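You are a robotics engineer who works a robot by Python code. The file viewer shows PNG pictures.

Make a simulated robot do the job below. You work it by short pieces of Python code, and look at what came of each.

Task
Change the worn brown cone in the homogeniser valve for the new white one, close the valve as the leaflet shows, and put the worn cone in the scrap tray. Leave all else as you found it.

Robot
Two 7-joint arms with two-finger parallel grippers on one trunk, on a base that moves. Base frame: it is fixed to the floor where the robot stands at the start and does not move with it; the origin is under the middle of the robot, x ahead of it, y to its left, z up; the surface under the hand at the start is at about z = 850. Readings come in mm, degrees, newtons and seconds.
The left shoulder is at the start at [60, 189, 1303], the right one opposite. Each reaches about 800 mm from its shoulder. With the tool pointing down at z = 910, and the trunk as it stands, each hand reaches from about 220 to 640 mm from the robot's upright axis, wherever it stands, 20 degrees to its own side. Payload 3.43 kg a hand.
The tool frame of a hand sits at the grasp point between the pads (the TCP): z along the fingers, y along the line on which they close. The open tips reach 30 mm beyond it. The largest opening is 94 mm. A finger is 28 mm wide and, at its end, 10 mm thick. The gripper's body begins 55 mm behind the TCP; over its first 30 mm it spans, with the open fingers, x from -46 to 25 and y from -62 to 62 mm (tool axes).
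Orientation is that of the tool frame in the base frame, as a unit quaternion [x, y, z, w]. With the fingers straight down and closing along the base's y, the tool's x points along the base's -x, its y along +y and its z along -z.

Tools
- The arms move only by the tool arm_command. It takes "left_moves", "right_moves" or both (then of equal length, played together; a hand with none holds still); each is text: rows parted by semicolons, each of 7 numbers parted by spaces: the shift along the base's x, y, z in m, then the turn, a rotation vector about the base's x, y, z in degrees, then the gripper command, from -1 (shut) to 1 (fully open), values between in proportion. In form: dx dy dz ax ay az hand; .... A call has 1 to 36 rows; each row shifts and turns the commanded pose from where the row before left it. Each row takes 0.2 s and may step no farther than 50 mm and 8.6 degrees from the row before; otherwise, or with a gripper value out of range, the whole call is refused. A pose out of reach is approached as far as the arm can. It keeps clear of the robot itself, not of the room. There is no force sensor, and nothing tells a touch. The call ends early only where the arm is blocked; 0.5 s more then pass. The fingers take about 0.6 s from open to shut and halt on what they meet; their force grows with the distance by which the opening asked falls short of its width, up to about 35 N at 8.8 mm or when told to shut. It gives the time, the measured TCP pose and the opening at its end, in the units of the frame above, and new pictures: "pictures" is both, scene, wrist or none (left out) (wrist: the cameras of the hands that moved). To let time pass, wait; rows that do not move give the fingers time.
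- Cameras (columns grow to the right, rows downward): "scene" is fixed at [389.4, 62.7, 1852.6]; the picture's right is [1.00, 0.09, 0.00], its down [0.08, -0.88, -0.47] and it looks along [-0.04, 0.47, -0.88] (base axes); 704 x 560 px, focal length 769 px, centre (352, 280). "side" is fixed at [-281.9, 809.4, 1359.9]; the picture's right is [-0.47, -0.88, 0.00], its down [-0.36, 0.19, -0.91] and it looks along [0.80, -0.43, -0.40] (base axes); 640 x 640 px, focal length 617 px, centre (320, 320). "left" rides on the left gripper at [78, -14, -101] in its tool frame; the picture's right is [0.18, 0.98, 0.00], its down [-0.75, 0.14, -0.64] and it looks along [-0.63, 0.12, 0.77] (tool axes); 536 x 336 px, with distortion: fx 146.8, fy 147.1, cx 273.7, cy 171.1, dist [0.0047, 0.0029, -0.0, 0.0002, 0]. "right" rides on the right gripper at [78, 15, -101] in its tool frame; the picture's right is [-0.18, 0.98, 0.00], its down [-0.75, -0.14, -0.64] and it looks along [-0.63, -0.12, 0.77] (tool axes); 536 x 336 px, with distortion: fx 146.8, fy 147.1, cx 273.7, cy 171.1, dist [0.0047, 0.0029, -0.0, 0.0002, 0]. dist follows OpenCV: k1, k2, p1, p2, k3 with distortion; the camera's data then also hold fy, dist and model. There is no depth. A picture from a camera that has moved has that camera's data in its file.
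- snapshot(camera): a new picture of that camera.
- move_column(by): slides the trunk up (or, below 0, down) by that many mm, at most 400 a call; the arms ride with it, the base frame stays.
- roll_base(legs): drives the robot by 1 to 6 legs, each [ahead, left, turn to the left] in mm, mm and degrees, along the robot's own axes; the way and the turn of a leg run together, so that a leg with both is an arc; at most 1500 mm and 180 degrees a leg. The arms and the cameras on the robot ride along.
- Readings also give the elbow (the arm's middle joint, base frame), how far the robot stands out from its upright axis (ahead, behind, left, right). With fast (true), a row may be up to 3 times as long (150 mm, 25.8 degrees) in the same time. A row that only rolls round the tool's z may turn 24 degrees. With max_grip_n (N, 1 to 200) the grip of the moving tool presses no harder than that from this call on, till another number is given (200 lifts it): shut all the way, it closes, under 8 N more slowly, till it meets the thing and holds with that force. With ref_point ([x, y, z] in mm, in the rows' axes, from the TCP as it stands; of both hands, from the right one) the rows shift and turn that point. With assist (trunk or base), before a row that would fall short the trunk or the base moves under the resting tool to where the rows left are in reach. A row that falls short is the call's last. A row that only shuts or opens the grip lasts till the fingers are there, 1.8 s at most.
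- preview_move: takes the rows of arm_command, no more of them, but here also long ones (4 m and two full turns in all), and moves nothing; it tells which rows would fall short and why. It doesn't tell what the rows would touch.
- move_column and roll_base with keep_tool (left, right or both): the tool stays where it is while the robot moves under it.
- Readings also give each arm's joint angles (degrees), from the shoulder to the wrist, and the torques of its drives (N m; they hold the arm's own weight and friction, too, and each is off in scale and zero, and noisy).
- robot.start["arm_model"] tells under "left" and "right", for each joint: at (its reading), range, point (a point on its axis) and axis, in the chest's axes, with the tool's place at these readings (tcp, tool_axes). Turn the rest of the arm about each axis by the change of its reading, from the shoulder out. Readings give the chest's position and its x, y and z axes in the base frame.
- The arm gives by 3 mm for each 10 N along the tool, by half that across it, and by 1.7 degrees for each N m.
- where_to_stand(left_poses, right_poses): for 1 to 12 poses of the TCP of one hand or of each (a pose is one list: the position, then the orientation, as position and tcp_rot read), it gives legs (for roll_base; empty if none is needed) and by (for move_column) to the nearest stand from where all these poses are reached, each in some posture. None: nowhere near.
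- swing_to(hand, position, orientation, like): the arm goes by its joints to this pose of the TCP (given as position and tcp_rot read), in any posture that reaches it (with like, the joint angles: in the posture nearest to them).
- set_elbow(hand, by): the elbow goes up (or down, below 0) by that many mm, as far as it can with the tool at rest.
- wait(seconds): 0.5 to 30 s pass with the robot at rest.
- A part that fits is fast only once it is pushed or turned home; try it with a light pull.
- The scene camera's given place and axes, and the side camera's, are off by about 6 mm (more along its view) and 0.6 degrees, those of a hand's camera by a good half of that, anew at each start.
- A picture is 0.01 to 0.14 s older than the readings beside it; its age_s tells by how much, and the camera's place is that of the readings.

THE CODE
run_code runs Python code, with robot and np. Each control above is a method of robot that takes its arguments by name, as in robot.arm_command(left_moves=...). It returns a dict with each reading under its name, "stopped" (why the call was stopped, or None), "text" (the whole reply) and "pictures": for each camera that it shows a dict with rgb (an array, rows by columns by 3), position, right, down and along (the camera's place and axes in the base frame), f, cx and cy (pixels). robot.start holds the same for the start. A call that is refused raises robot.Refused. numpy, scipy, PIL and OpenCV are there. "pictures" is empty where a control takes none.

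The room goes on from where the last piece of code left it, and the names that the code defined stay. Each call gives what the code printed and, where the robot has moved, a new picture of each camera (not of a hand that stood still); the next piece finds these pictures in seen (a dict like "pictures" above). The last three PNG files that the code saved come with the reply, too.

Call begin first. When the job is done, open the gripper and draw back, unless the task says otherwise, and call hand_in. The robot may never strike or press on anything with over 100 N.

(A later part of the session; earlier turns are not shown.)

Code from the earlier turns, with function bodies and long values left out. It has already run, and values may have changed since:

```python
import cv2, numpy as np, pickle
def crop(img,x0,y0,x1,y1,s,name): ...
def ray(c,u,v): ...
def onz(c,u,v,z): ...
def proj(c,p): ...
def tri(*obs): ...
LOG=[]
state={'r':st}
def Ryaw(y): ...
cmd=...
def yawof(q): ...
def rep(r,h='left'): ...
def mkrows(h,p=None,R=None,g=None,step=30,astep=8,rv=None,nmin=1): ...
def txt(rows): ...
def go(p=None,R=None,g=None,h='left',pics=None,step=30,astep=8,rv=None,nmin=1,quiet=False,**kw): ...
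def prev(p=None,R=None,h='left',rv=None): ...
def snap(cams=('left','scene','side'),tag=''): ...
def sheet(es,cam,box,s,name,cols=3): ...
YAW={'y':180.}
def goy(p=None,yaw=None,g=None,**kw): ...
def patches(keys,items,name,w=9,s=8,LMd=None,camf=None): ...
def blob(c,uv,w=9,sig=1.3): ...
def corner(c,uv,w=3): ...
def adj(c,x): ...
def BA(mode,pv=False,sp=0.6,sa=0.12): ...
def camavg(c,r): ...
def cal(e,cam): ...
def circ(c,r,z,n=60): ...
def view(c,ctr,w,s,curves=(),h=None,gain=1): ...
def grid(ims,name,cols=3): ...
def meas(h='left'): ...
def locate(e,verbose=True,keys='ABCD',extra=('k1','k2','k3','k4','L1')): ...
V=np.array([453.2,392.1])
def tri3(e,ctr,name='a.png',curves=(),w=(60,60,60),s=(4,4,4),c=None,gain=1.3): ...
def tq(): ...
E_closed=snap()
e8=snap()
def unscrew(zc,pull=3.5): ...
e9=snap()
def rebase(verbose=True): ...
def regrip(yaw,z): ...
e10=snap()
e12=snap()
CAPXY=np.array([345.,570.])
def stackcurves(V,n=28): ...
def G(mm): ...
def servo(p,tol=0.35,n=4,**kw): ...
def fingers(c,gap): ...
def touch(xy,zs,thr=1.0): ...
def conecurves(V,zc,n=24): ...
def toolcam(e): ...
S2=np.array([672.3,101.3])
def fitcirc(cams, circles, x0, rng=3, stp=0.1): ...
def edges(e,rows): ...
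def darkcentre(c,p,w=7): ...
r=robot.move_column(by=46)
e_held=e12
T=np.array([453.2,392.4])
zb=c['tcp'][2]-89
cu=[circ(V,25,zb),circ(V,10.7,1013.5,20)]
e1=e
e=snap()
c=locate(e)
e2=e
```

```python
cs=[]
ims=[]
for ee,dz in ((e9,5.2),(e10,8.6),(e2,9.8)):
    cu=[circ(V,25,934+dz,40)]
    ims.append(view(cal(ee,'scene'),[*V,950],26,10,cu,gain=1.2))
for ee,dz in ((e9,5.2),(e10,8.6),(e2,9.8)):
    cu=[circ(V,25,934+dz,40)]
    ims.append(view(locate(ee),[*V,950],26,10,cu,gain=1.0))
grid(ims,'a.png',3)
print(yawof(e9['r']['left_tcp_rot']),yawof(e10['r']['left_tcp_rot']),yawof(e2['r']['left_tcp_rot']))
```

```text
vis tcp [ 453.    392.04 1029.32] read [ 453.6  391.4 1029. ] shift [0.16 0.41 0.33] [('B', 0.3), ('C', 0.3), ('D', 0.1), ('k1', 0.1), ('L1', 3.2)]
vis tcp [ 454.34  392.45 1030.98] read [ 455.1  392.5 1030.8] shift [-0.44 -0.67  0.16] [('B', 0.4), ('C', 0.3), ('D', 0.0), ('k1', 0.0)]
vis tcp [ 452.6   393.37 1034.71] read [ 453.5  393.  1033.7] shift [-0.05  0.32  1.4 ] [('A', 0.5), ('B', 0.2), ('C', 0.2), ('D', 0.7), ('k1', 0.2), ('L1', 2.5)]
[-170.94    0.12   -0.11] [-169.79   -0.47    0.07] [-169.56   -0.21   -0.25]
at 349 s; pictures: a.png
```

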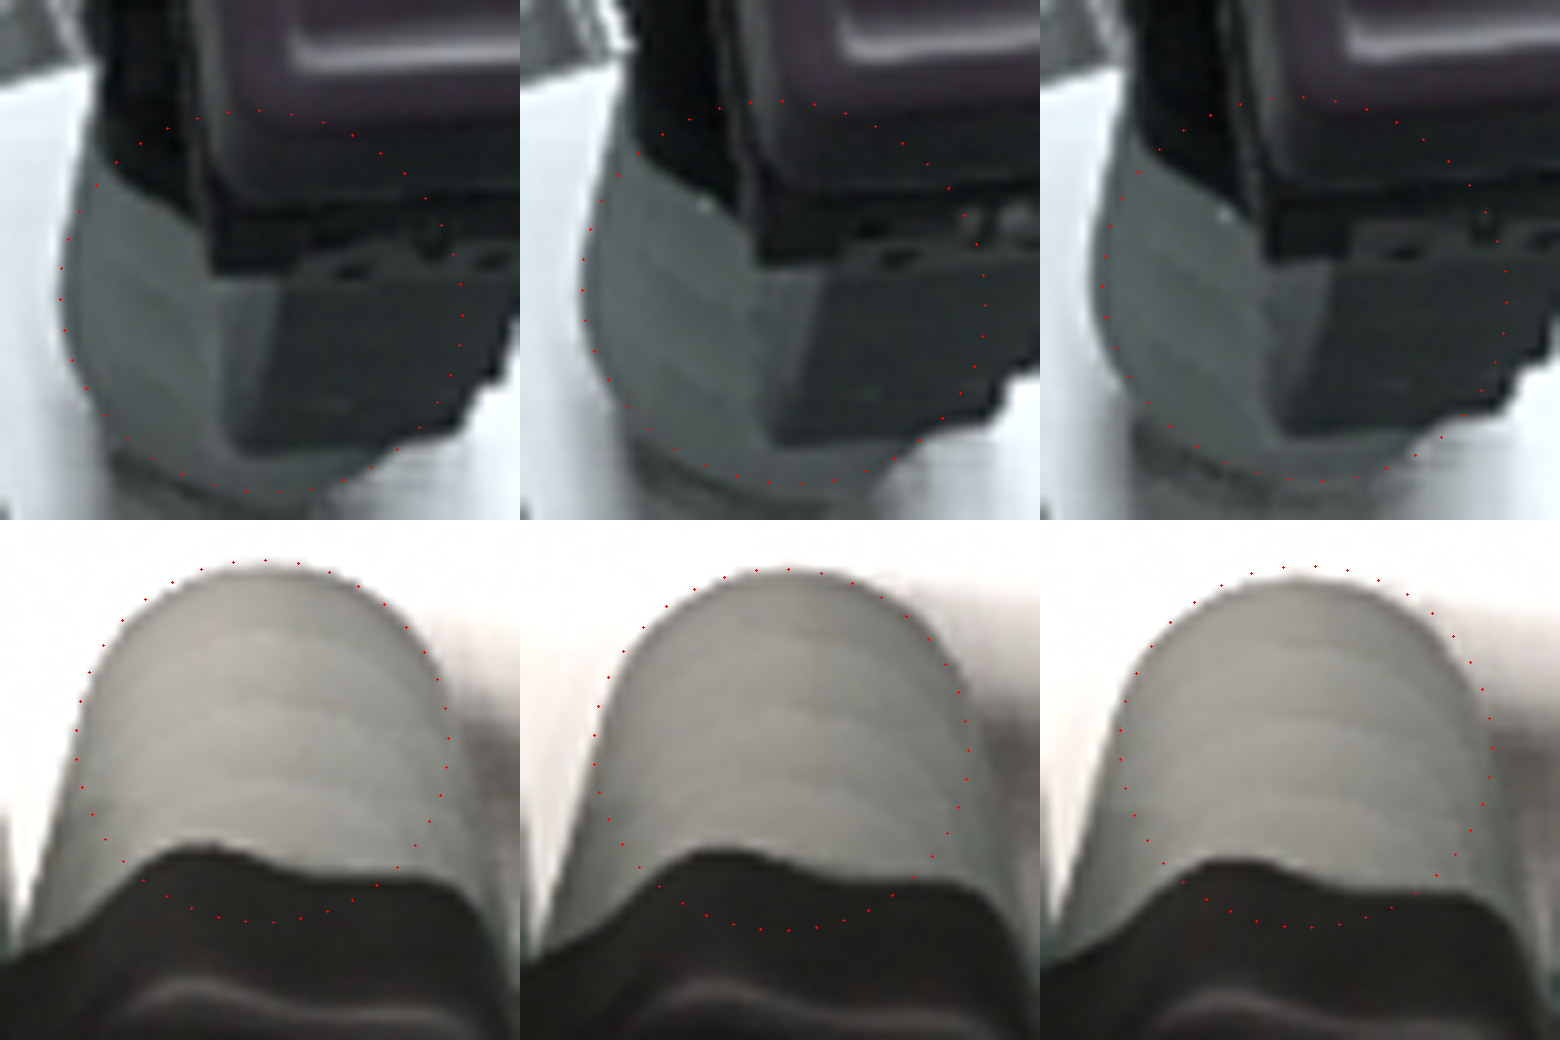

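```python
goy([*T,1037],quiet=True)
T=np.array([454.2,392.2])
e,c=servo([*T,1037],n=3,tol=0.35); e1=e
out=touch(T,[1035,1033,1031,1029.5,1028],thr=1.8)
e=snap(); c=locate(e); e3=e
sheet([e2,e3,e10,e9],'side',(305,275,360,370),7,'b.png',4)
ims=[]
for ee,dz in ((e9,5.2),(e1,12.5),(e3,c['tcp'][2]-1024.5)):
    ims.append(view(cal(ee,'scene'),[*V,950],26,10,[circ(V,25,934+dz,40)],gain=1.2))
grid(ims,'a.png',3)
```

```text
servo err [ 1.07 -0.58 -1.08] read [-0.6  1.   0.8]
  servo err [ 0.54  0.22 -0.8 ] read [ 0.9 -0.3 -0.7]
  servo err [ 0.31 -0.52  0.59] read [ 1.   0.3 -1. ]
1035 [ 455.6  393.1 1034.2] [  1.01 -13.97  -8.96  -2.62   0.25  -0.17   0.26]
1033 [ 455.9  391.6 1033.3] [  0.75 -13.46  -9.28  -2.78   0.17  -0.14   0.3 ]
1031 [ 457.   390.6 1030.8] [  0.96 -12.9   -8.82  -2.88   0.15  -0.19   0.32]
1029.5 [ 454.5  391.3 1029.5] [ -0.31 -13.58  -9.54  -3.38   0.39  -0.51   0.37]
1028 [ 454.5  391.3 1029.5] [ -1.02 -12.17  -8.61  -2.97   0.63  -0.52   0.22]
vis tcp [ 453.55  392.06 1029.25] read [ 454.5  391.3 1029.5] shift [ 0.2   0.44 -0.59] [('B', 0.6), ('C', 0.1), ('D', 0.1), ('k1', 0.0)]
at 353 s; pictures: scene, left, side, b.png, a.png
```

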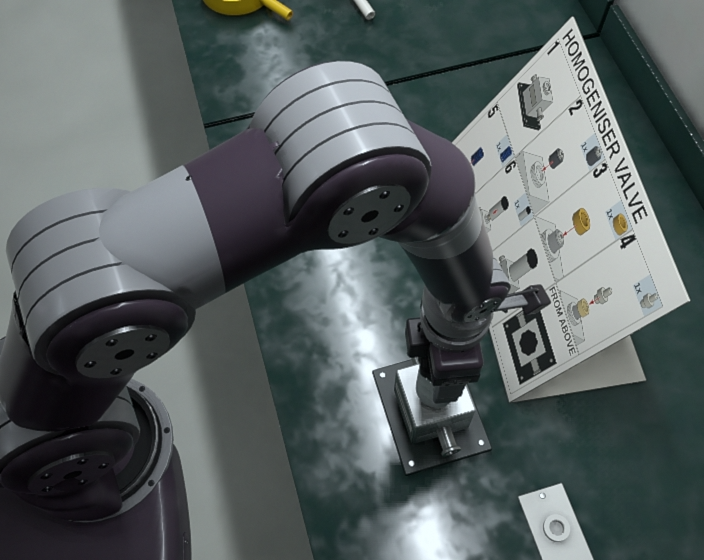

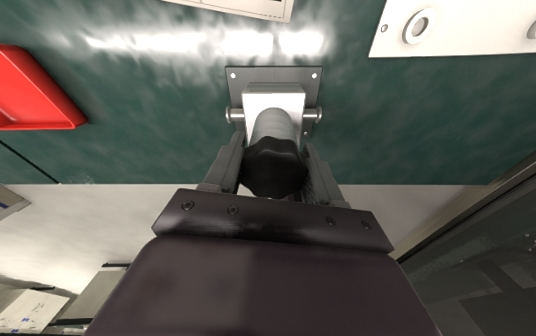

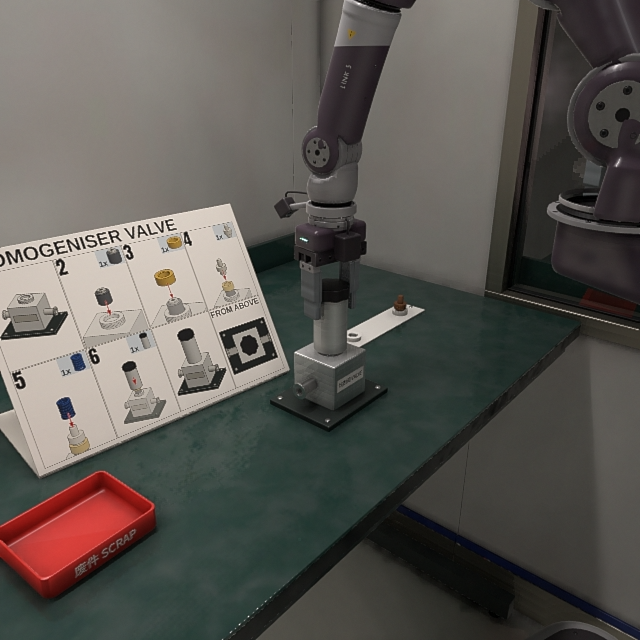

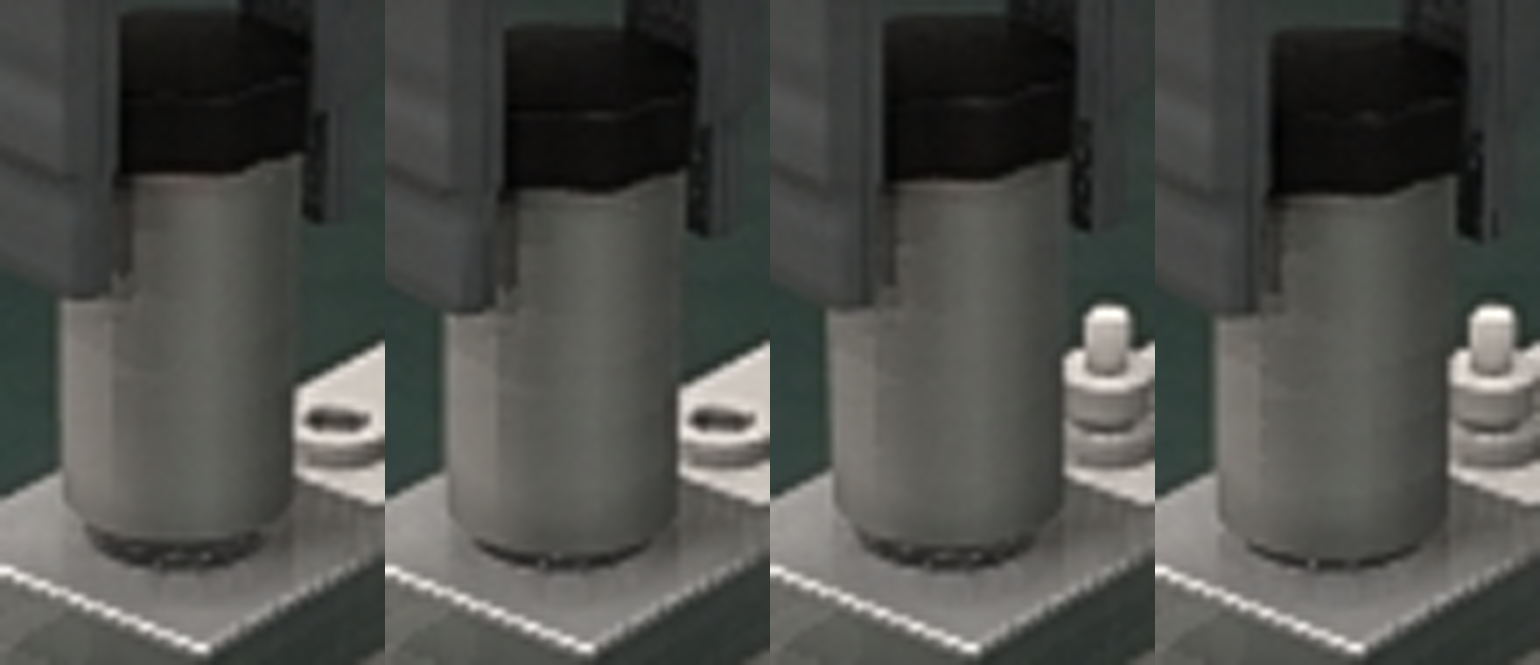

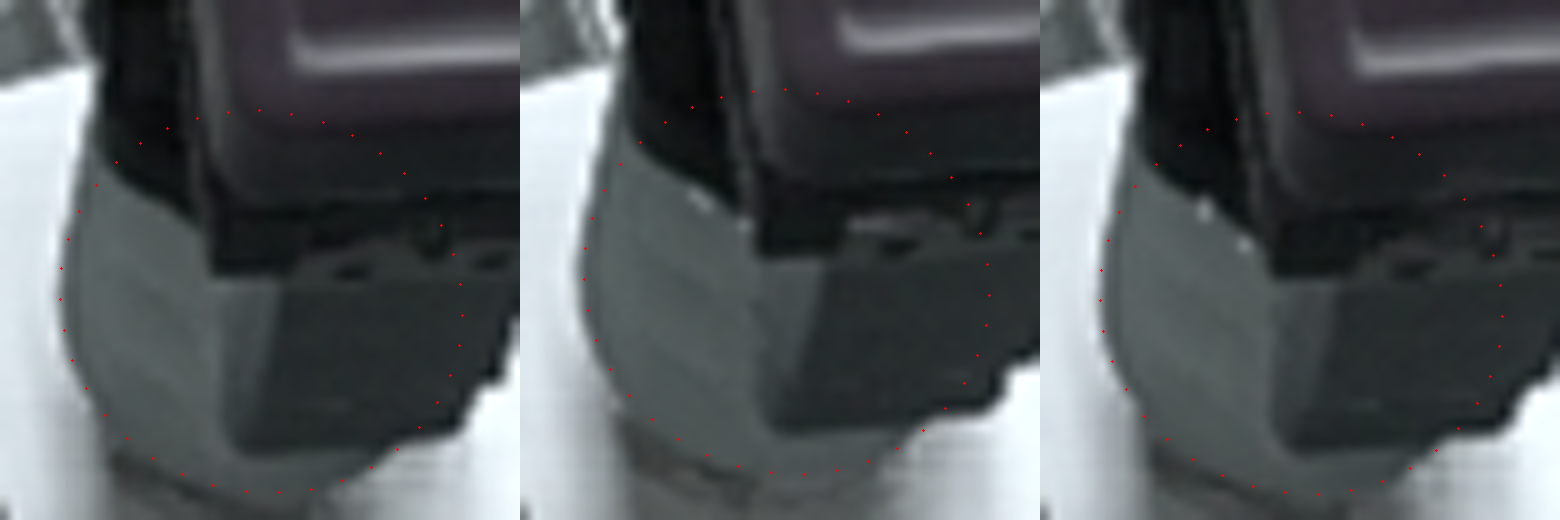

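```python
T=np.array([453.0,392.6]); goy([*T,1027.5]); print(tq())
TIN={'a':0.}
def screw(zc,yend=-124.5,push=1.5,stepa=45,lim=0.55):
    a0=TIN['a']
    while YAW['y']>yend+0.5:
        d=min(stepa,YAW['y']-yend)
        zz=zc-(TIN['a']+d-a0)/360*1.5
        goy([*T,zz-push],YAW['y']-d,astep=6,quiet=True); TIN['a']+=d
        yw=yawof(state['r']['left_tcp_rot']); lag=(yw[0]-YAW['y']+180)%360-180
        print('%.0f'%TIN['a'],meas(),'exp %.1f'%zz,state['r']['left_finger_gap'],tq(),'lag %.2f'%lag)
        if lag>1.6: print('resists'); return True
    return False
screw(1029.3)
goy([*T,1031.5]); print(tq()); goy([*T,1027.8]); print(tq())
e=snap(); e4=e
sheet([e3,e4,e9,e8],'side',(305,275,360,370),7,'b.png',4)
```

```text
t 353.0 pos [ 454.5  391.3 1029.5] ypr [-169.56   -0.22   -0.13] gap 57.3 j [ 28.7  29.7  33.6  98.4  -0.7  18.4 162.4] stop None
[  0.03 -11.88  -7.52  -2.07   0.47  -0.43   0.23]
45 [ 454.3  390.8 1029.3] exp 1029.1 57.3 [  0.26 -11.01  -7.02  -1.61   0.31  -0.27   0.25] lag -0.30
90 [ 453.2  390.9 1028.4] exp 1028.9 57.3 [  1.21 -11.14  -7.38  -2.11   0.05  -0.27   0.32] lag 0.05
135 [ 452.7  391.  1028.2] exp 1028.7 57.3 [  0.94 -12.43  -8.18  -2.62   0.24  -0.26   0.23] lag 0.04
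180 [ 453.   391.7 1029. ] exp 1028.5 57.3 [  0.11 -12.24  -9.07  -3.27   0.23  -0.46   0.34] lag 0.17
225 [ 452.8  391.7 1028.1] exp 1028.4 57.3 [  0.07 -12.51  -8.81  -3.28   0.32  -0.54   0.24] lag 0.17
270 [ 453.3  392.  1027.9] exp 1028.2 57.3 [ -0.84 -12.42  -8.32  -2.73   0.45  -0.64   0.3 ] lag 0.37
315 [ 453.7  392.7 1028. ] exp 1028.0 57.3 [ -0.56 -11.66  -7.39  -1.67   0.26   0.03   0.36] lag 0.29
t 366.9 pos [ 453.7  392.7 1028. ] ypr [-124.21   -0.2    -0.11] gap 57.3 j [  28.8   29.7   33.8   98.8   -0.4   17.7 -152.7] stop None
[  0.1  -16.67 -11.47  -3.63   0.18   0.07   0.37]
t 367.4 pos [ 453.7  392.7 1028. ] ypr [-124.21   -0.05   -0.15] gap 57.3 j [  28.7   29.9   33.7   98.5   -0.5   17.8 -152.4] stop None
[ -0.35 -13.71  -9.8   -2.71   0.27   0.1    0.35]
at 367 s; pictures: scene, left, side, b.png
```

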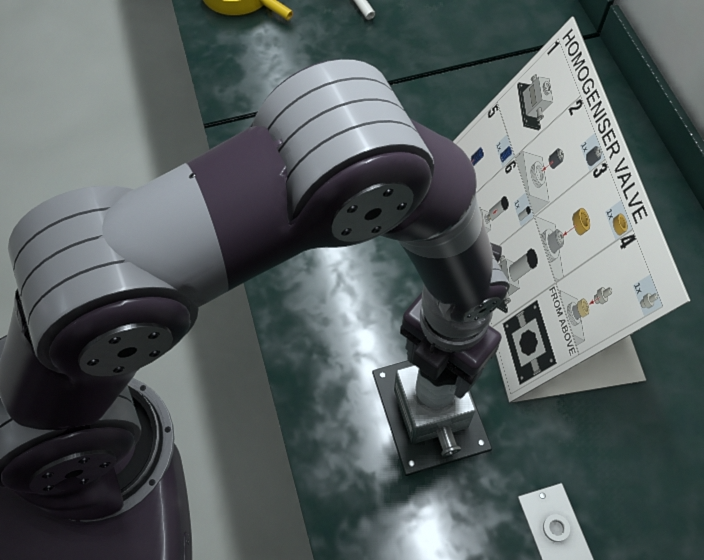

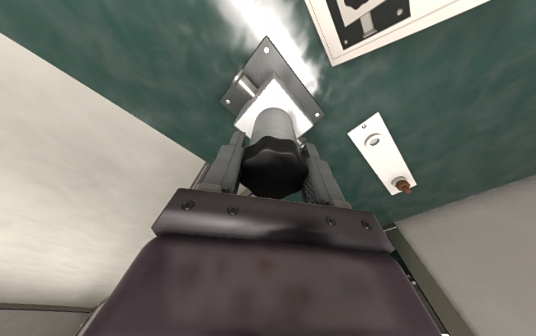

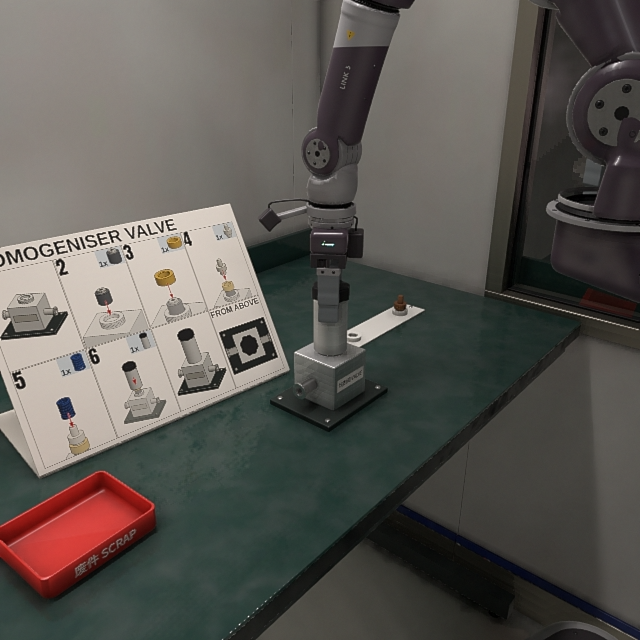

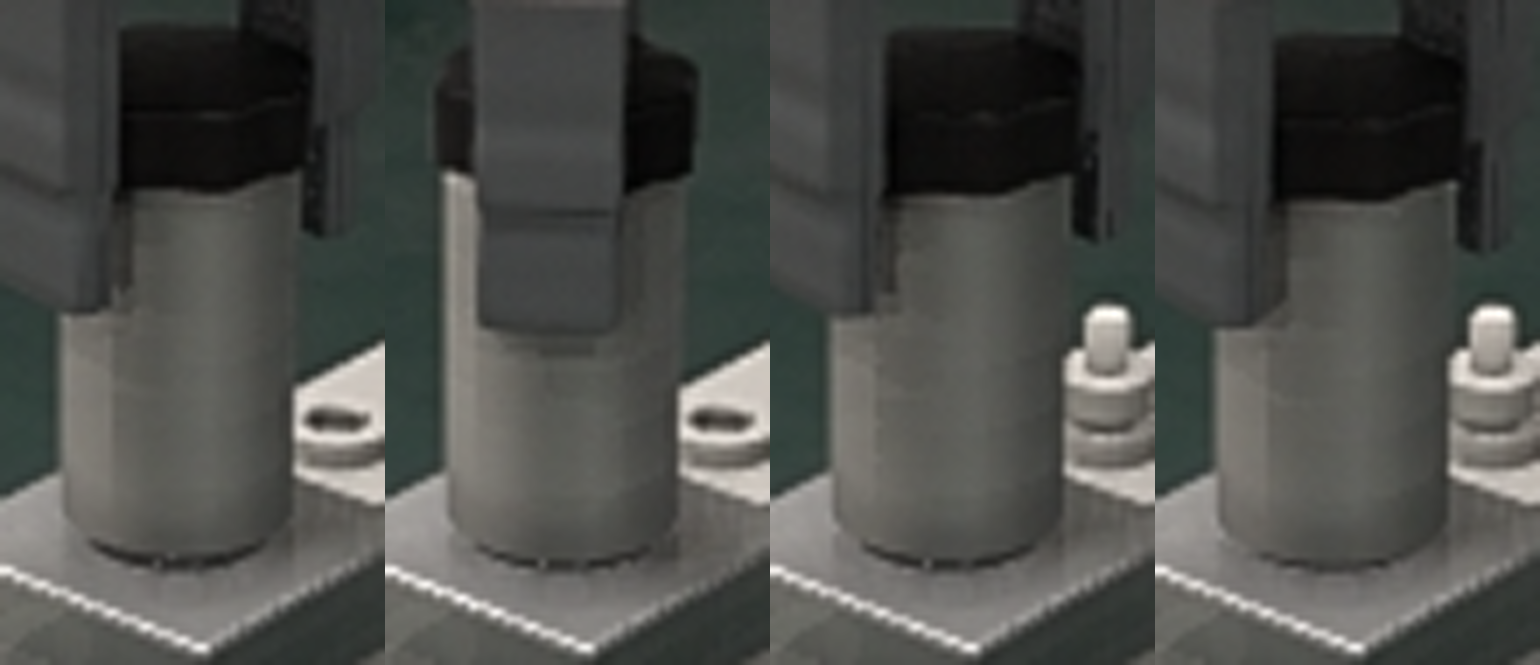

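```python
T=V.copy()
def regrip2(yaw,z):
    goy(g=0.75,quiet=True); goy(None,yaw,quiet=True); rebase(); goy([*V,z],yaw,quiet=True); goy(g=-1)
for k in range(3):
    zc=1029.3-TIN['a']/360*1.5
    regrip2(190.5,zc)
    if screw(zc,push=0.8,stepa=63): break
    e=snap()
sheet([e4,LOG[-1],E_closed,LOG[0]],'side',(305,275,360,370),7,'b.png',4)
```

```text
vis tcp [ 453.17  391.74 1029.33] read [ 453.8  391.  1028.3] shift [-0.06 -0.31  0.79] [('A', 0.1), ('B', 0.4), ('C', 0.2), ('D', 0.3), ('k1', 0.0), ('L1', 2.1)]
t 378.7 pos [ 454.8  391.4 1026.4] ypr [-169.79   -0.25    0.21] gap 57.8 j [ 28.9  29.8  34.7  97.6   0.1  18.1 161.2] stop None
378 [ 454.7  391.1 1026.2] exp 1027.7 57.8 [  1.24 -11.46  -7.19  -1.71   0.16  -0.27   0.22] lag 0.14
441 [ 453.7  391.1 1027.2] exp 1027.5 57.8 [  1.   -12.5   -8.76  -3.33   0.13  -0.58   0.27] lag -0.17
504 [ 453.5  391.4 1026.9] exp 1027.2 57.8 [ -0.07 -12.53  -8.72  -2.91   0.23  -0.44   0.35] lag -0.35
567 [ 453.5  392.1 1025.7] exp 1026.9 57.8 [  0.17 -12.56  -8.92  -3.46   0.15  -0.57   0.38] lag -0.51
630 [ 453.8  392.1 1025.4] exp 1026.7 57.8 [  0.38 -12.91  -8.92  -2.69   0.18  -0.24   0.37] lag -0.47
vis tcp [ 453.69  392.31 1026.3 ] read [ 455.1  392.1 1025.5] shift [-0.52  0.3   0.95] [('A', 0.1), ('B', 0.4), ('C', 0.3), ('D', 0.1), ('k1', 0.0)]
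t 403.2 pos [ 455.1  392.1 1025.4] ypr [-169.79   -0.12    0.1 ] gap 57.3 j [ 28.8  29.8  34.9  97.6  -0.2  17.6 161.7] stop None
693 [ 453.8  391.3 1025.9] exp 1026.4 57.3 [  1.32 -11.38  -7.1   -1.73   0.03  -0.33   0.27] lag -0.22
756 [ 453.8  392.  1025.5] exp 1026.1 57.3 [  1.36 -12.24  -7.96  -2.03   0.06  -0.26   0.27] lag -0.08
819 [ 452.8  392.7 1025.3] exp 1025.9 57.3 [  0.06 -12.26  -8.5   -2.91   0.28  -0.39   0.25] lag -0.12
882 [ 454.   392.2 1025.6] exp 1025.6 57.3 [  0.47 -11.77  -7.45  -1.87   0.2   -0.24   0.31] lag -0.35
945 [ 454.8  391.9 1024.6] exp 1025.4 57.3 [  0.44 -11.43  -7.76  -2.05   0.21   0.05   0.28] lag -0.32
vis tcp [ 453.21  391.83 1024.92] read [ 453.4  392.1 1025.6] shift [-0.06  0.19  0.26] [('A', 0.1), ('B', 0.2), ('C', 0.2), ('D', 0.1), ('k1', 0.2), ('L1', 2.1)]
t 426.6 pos [ 453.4  392.6 1025.6] ypr [-169.79   -0.09   -0.24] gap 57.8 j [ 28.6  29.9  35.6  97.   -1.   17.5 162.7] stop None
1008 [ 453.2  392.2 1025.3] exp 1025.1 57.4 [  1.46 -11.68  -7.77  -2.19  -0.01  -0.31   0.27] lag -0.22
1071 [ 453.2  393.1 1025.7] exp 1024.8 57.4 [  1.37 -11.74  -8.48  -2.59   0.01  -0.23   0.32] lag -0.08
1134 [ 453.   393.5 1025.4] exp 1024.6 57.4 [  1.38 -12.49  -8.17  -2.68   0.05  -0.37   0.27] lag -0.01
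1197 [ 454.   392.1 1022.7] exp 1024.3 57.4 [  0.74 -11.55  -8.26  -2.26   0.29   0.08   0.27] lag -0.09
1260 [ 454.3  392.1 1022.4] exp 1024.0 57.4 [  1.04 -12.77  -8.5   -2.58   0.14  -0.32   0.27] lag -0.22
at 439 s; pictures: scene, left, side, b.png
```

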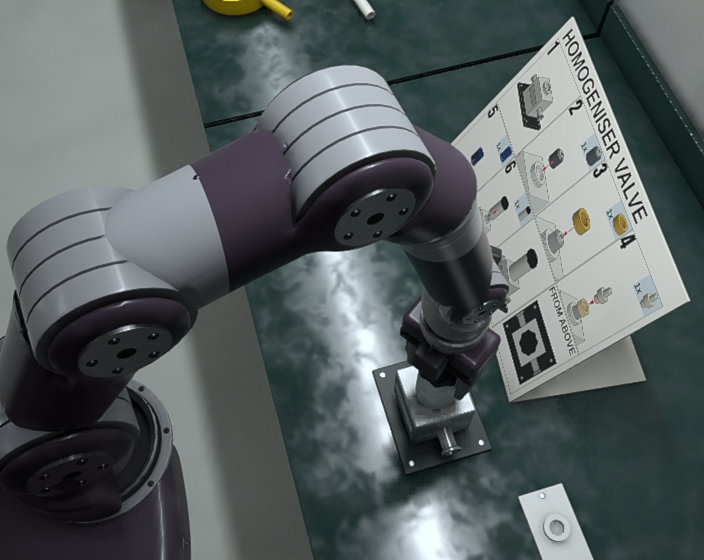

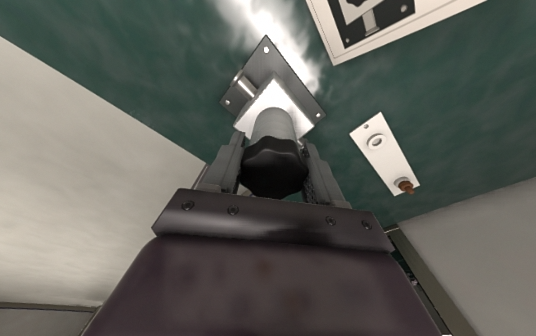

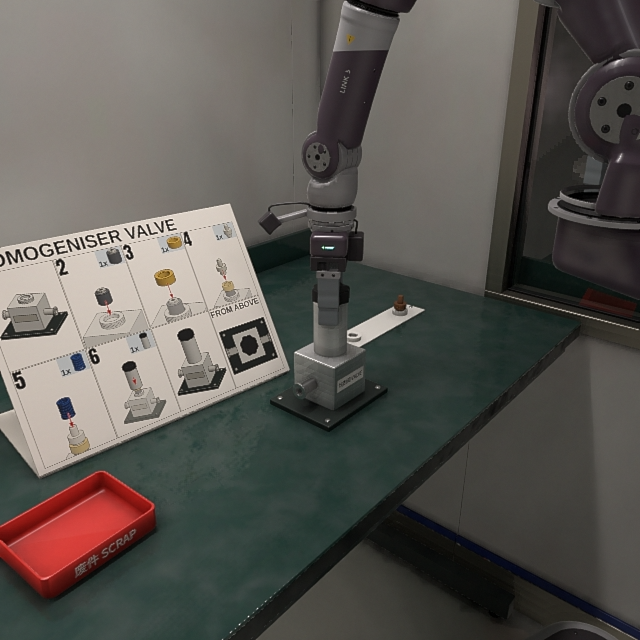

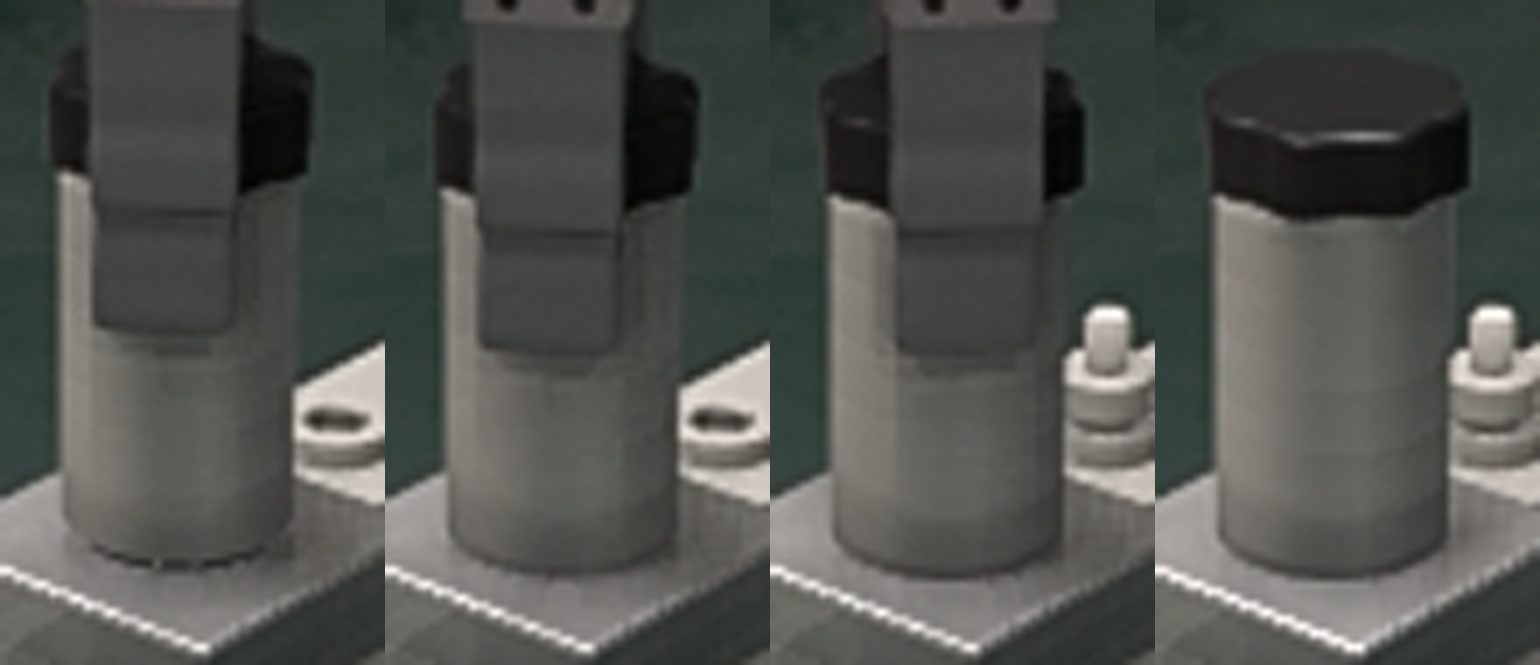

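```python
zc=1029.3-TIN['a']/360*1.5
regrip2(190.5,zc); e_t0=snap()
def tight(steps,lim):
    for d in steps:
        goy([*T,1029.3-(TIN['a']+d)/360*1.5-0.5],YAW['y']-d,astep=4,quiet=True); TIN['a']+=d
        yw=yawof(state['r']['left_tcp_rot']); lag=(yw[0]-YAW['y']+180)%360-180; t=tq()
        print('%.0f'%TIN['a'],meas(),state['r']['left_finger_gap'],'t7 %.2f'%t[6],'lag %.2f'%lag)
        if t[6]<0.29-lim or YAW['y']<-120: return True
    return False
tight([30]*4+[10]*19,0.2)
e_t1=snap()
sheet([e_t0,e_t1],'left',(220,90,330,210),4,'a.png',2)
```

```text
vis tcp [ 453.29  393.36 1025.  ] read [ 454.2  391.7 1024.9] shift [-0.21  1.14  0.26] [('A', 0.1), ('B', 0.1), ('C', 0.2), ('D', 0.1), ('k1', 0.2), ('L1', 2.2)]
t 450.1 pos [ 453.   391.3 1023.3] ypr [-169.44   -0.21   -0.25] gap 57.2 j [ 28.5  29.8  36.2  96.7  -1.3  17.3 163.2] stop None
1290 [ 453.   391.5 1023.2] 57.2 t7 0.30 lag -0.20
1320 [ 453.1  391.7 1023. ] 57.2 t7 0.24 lag -0.04
1350 [ 453.2  391.7 1022.9] 57.2 t7 0.28 lag 0.05
1380 [ 453.4  391.7 1022.8] 57.2 t7 0.35 lag -0.04
1390 [ 453.6  392.8 1023.4] 57.2 t7 0.28 lag 0.17
1400 [ 453.6  392.8 1023.4] 57.2 t7 0.28 lag 0.32
1410 [ 453.7  392.7 1023.4] 57.2 t7 0.27 lag 0.36
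1420 [ 453.7  392.7 1023.3] 57.2 t7 0.13 lag 0.57
1430 [ 453.7  392.6 1023.3] 57.2 t7 0.01 lag 0.48
at 462 s; pictures: scene, left, side, a.png
```

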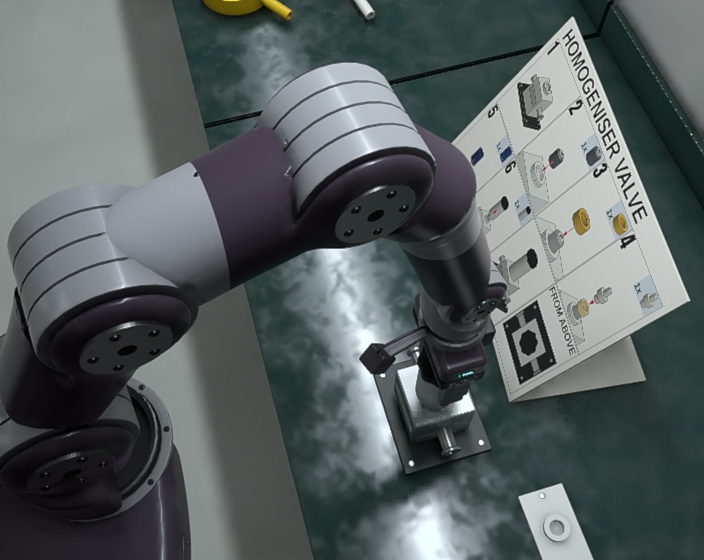

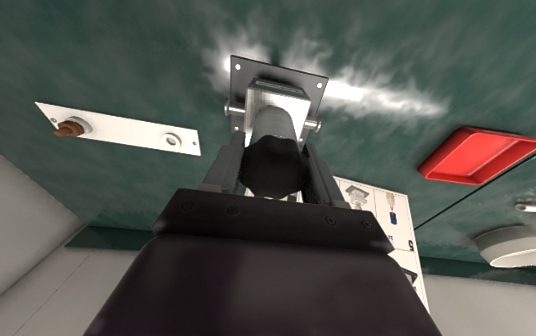

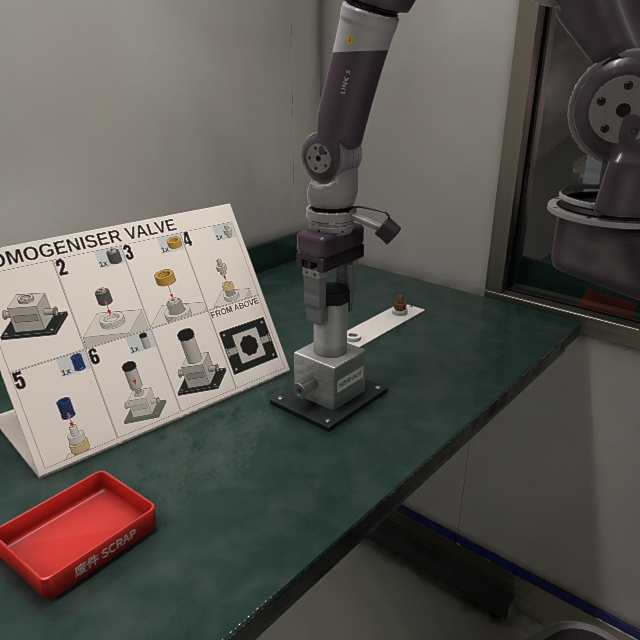

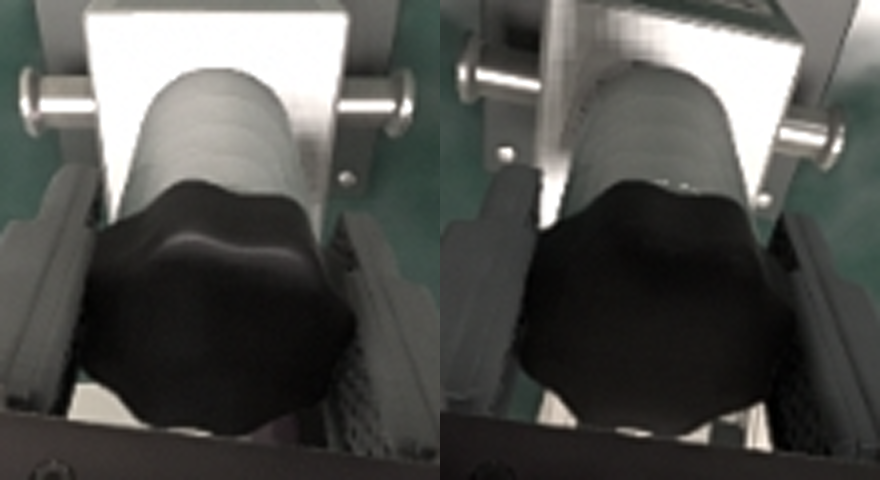

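```python
tight([3,3,3,2,2,2,2,2,2,2,2,2],0.75)
e_t2=snap()
sheet([e_t0,e_t1,e_t2],'left',(220,90,330,210),4,'a.png',3)
```

```text
1433 [ 453.7  392.6 1023.3] 57.2 t7 -0.05 lag 0.45
1436 [ 453.7  392.6 1023.3] 57.2 t7 -0.03 lag 0.79
1439 [ 453.7  392.6 1023.2] 57.2 t7 -0.03 lag 0.90
1441 [ 453.6  392.5 1023.3] 57.2 t7 -0.47 lag 1.41
at 464 s; pictures: scene, left, side, a.png
```

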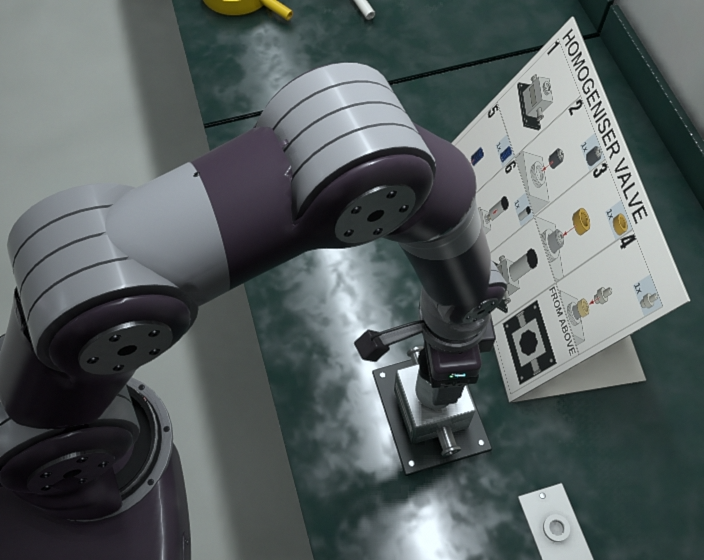

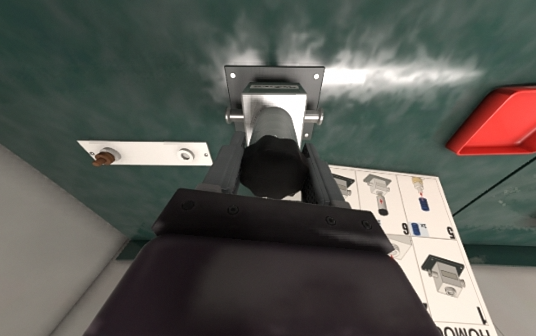

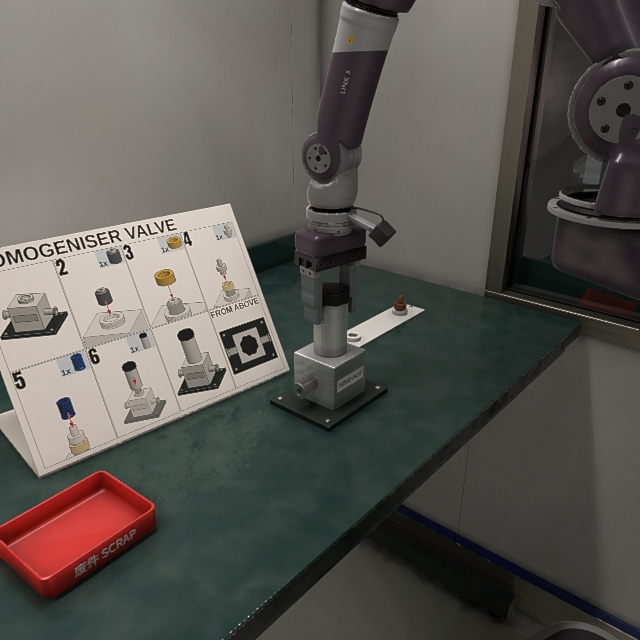

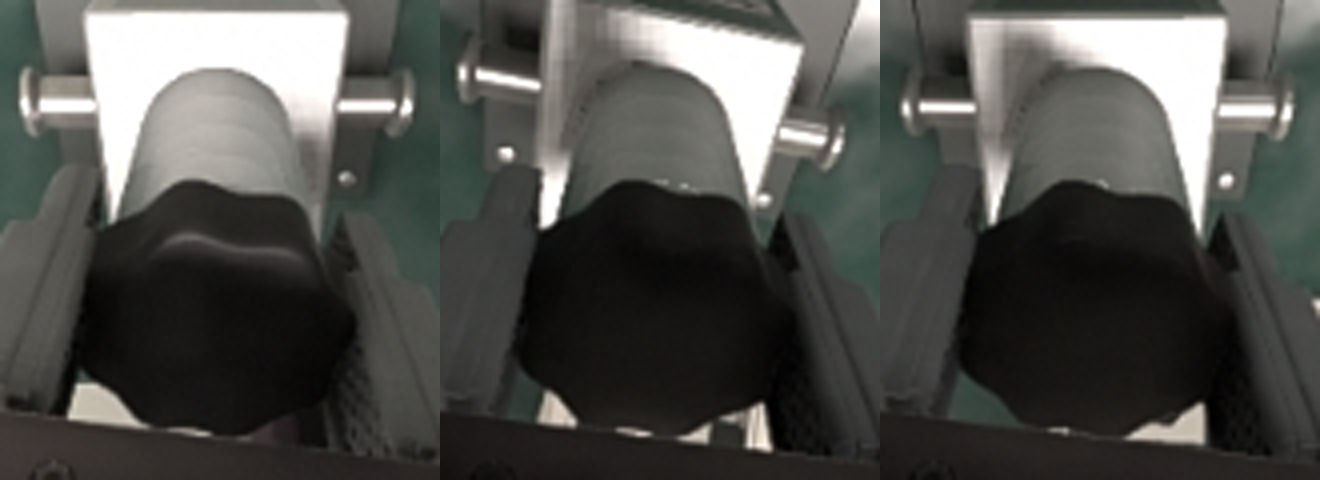

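```python
tight([1.2],2)
goy(None,YAW['y']+1.5,quiet=True); print(tq())
goy(g=0.8); goy([*V,1095],step=12); e,c=rebase()
goy([560,220,1100],20.5); e_cl=snap()
sheet([LOG[0],e_cl],'side',(305,275,360,370),8,'a.png',2)
for ee in (LOG[0],e_cl):
    col=ee['side']['rgb'][:,326:335].astype(float).mean((1,2))
    g=np.abs(np.diff(col)); 
    def pk(a,b): i=a+g[a:b].argmax(); w=g[i-1:i+2]; return i+.5+(w*[-1,0,1]).sum()/w.sum()
    print(pk(278,286),pk(300,312))
```

```text
1442 [ 453.4  392.5 1023.3] 57.2 t7 -0.71 lag 2.14
[ -0.45 -11.41  -7.19  -1.14  -0.11   0.21   0.16]
t 465.7 pos [ 452.7  392.1 1022.8] ypr [ 9.87  0.14 -0.33] gap 84.2 j [ 29.   30.5  35.5  96.9   1.1  17.2 -20.2] stop None
t 467.5 pos [ 452.8  390.3 1094. ] ypr [ 9.87  0.03 -0.34] gap 84.2 j [ 28.8  20.2  31.4 102.2   0.7  26.2 -19.6] stop None
vis tcp [ 453.35  389.88 1094.25] read [ 452.8  390.3 1094. ] shift [ 0.36 -0.12  0.44] [('A', 0.2), ('B', 0.0), ('C', 0.3), ('D', 0.1), ('k1', 0.6), ('k3', 0.1), ('L1', 2.8)]
t 469.6 pos [ 560.1  220.7 1100.6] ypr [20.28 -0.21 -0.15] gap 84.2 j [-0.1 29.6 25.9 89.1  0.2 35.1 20.3] stop None
281.4569892473118 305.66556914393226
281.3691275167785 305.64962962962966
at 470 s; pictures: scene, left, side, a.png
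```

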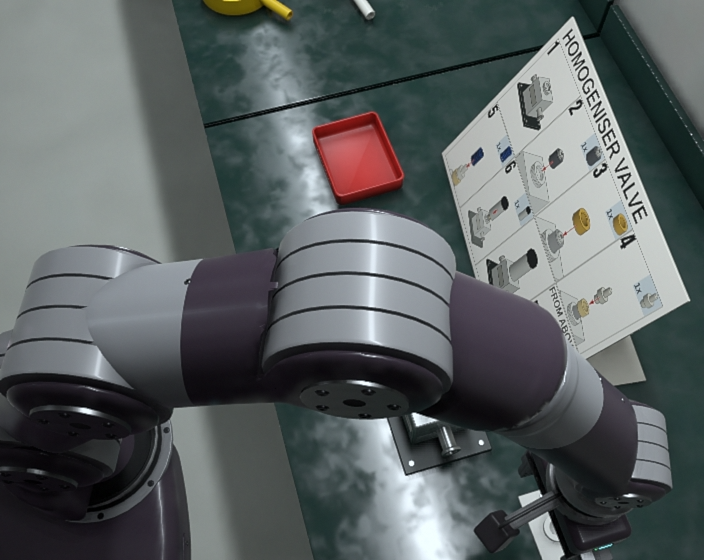

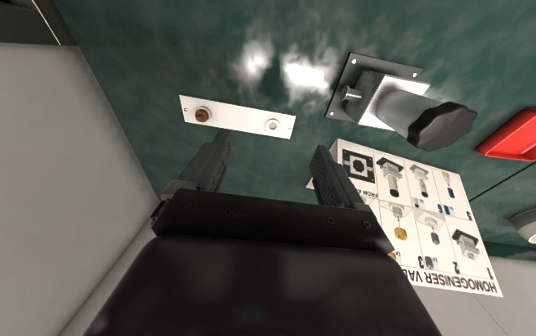

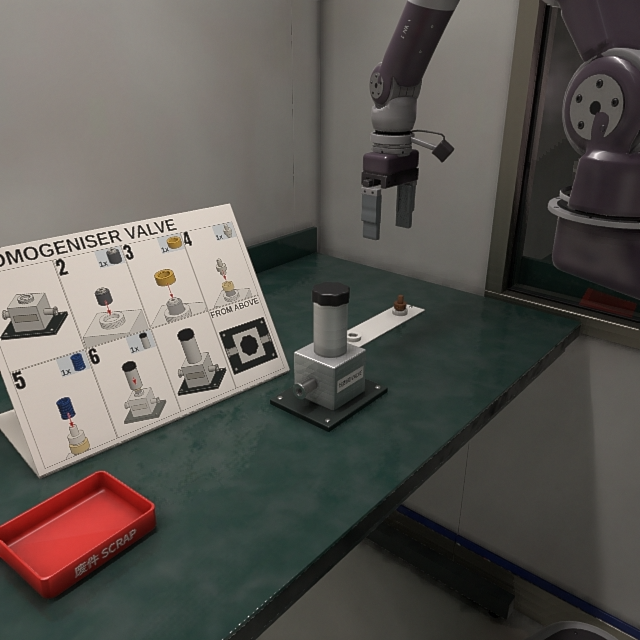

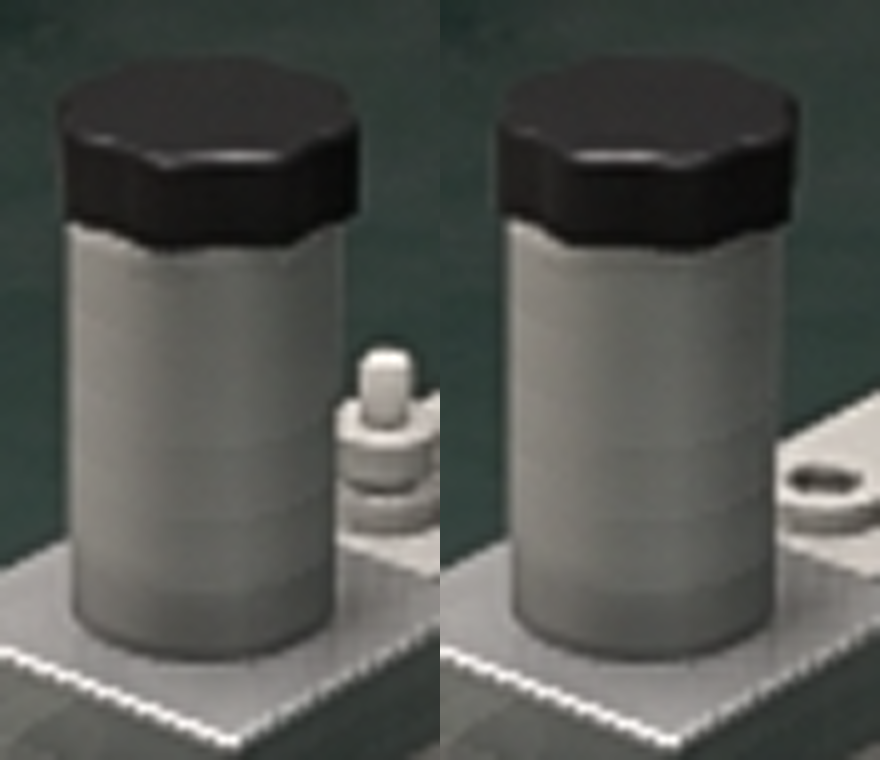

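```python
r=robot.move_column(by=-108); state['r']=r; rep(r); cmd['right'][0]=meas('right'); e,c=rebase()
T=S2+[-0.2,-0.4]
goy([*T,985],20.5,g=G(36),step=20); goy([*T,945],step=15); e,c=rebase(); e1,c1=e,c
goy([*T,908.5],step=6); e,c=servo([*T,908.5],tol=0.6,n=2)
grid([view(c1,[*S2,875],24,12,conecurves(S2,876),gain=1.3),view(c,[*S2,875],24,12,conecurves(S2,876),gain=1.3)],'a.png',2)
```

```text
t 472.0 pos [560.5 221.2 993.2] ypr [20.28 -0.21 -0.15] gap 84.2 j [ 0.  30.2 24.8 89.8  0.2 34.9 20.2] stop None
vis tcp [560.78 220.31 992.72] read [560.5 221.2 993.2] shift [ 0.33 -1.06 -0.02] [('A', 0.1), ('B', 0.2), ('C', 0.2), ('k1', 0.4), ('k2', 0.5), ('k3', 0.1), ('k4', 0.3), ('L1', 0.6)]
t 474.5 pos [672.1 101.1 984.7] ypr [20.28 -0.09 -0.13] gap 35.9 j [-12.9  58.8   8.4  57.    0.1  55.7  33.3] stop None
t 475.6 pos [671.7 100.9 944.1] ypr [20.39 -0.09 -0.13] gap 35.9 j [-12.9  63.2   9.4  54.9   0.1  52.2  33.3] stop None
vis tcp [672.02 100.88 943.38] read [671.7 100.9 944.1] shift [ 0.2   0.83 -0.89] [('C', 0.5), ('k1', 0.0), ('k2', 0.0), ('k3', 0.1), ('k4', 0.5), ('L1', 0.1)]
t 477.1 pos [671.  100.4 908.4] ypr [20.39 -0.09 -0.13] gap 35.9 j [-12.9  67.8   9.8  52.3   0.1  50.   33.3] stop None
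  servo err [ 0.17  0.54 -0.65] read [-1.1 -0.5 -0.1]
at 477 s; pictures: scene, right, left, side, a.png
```

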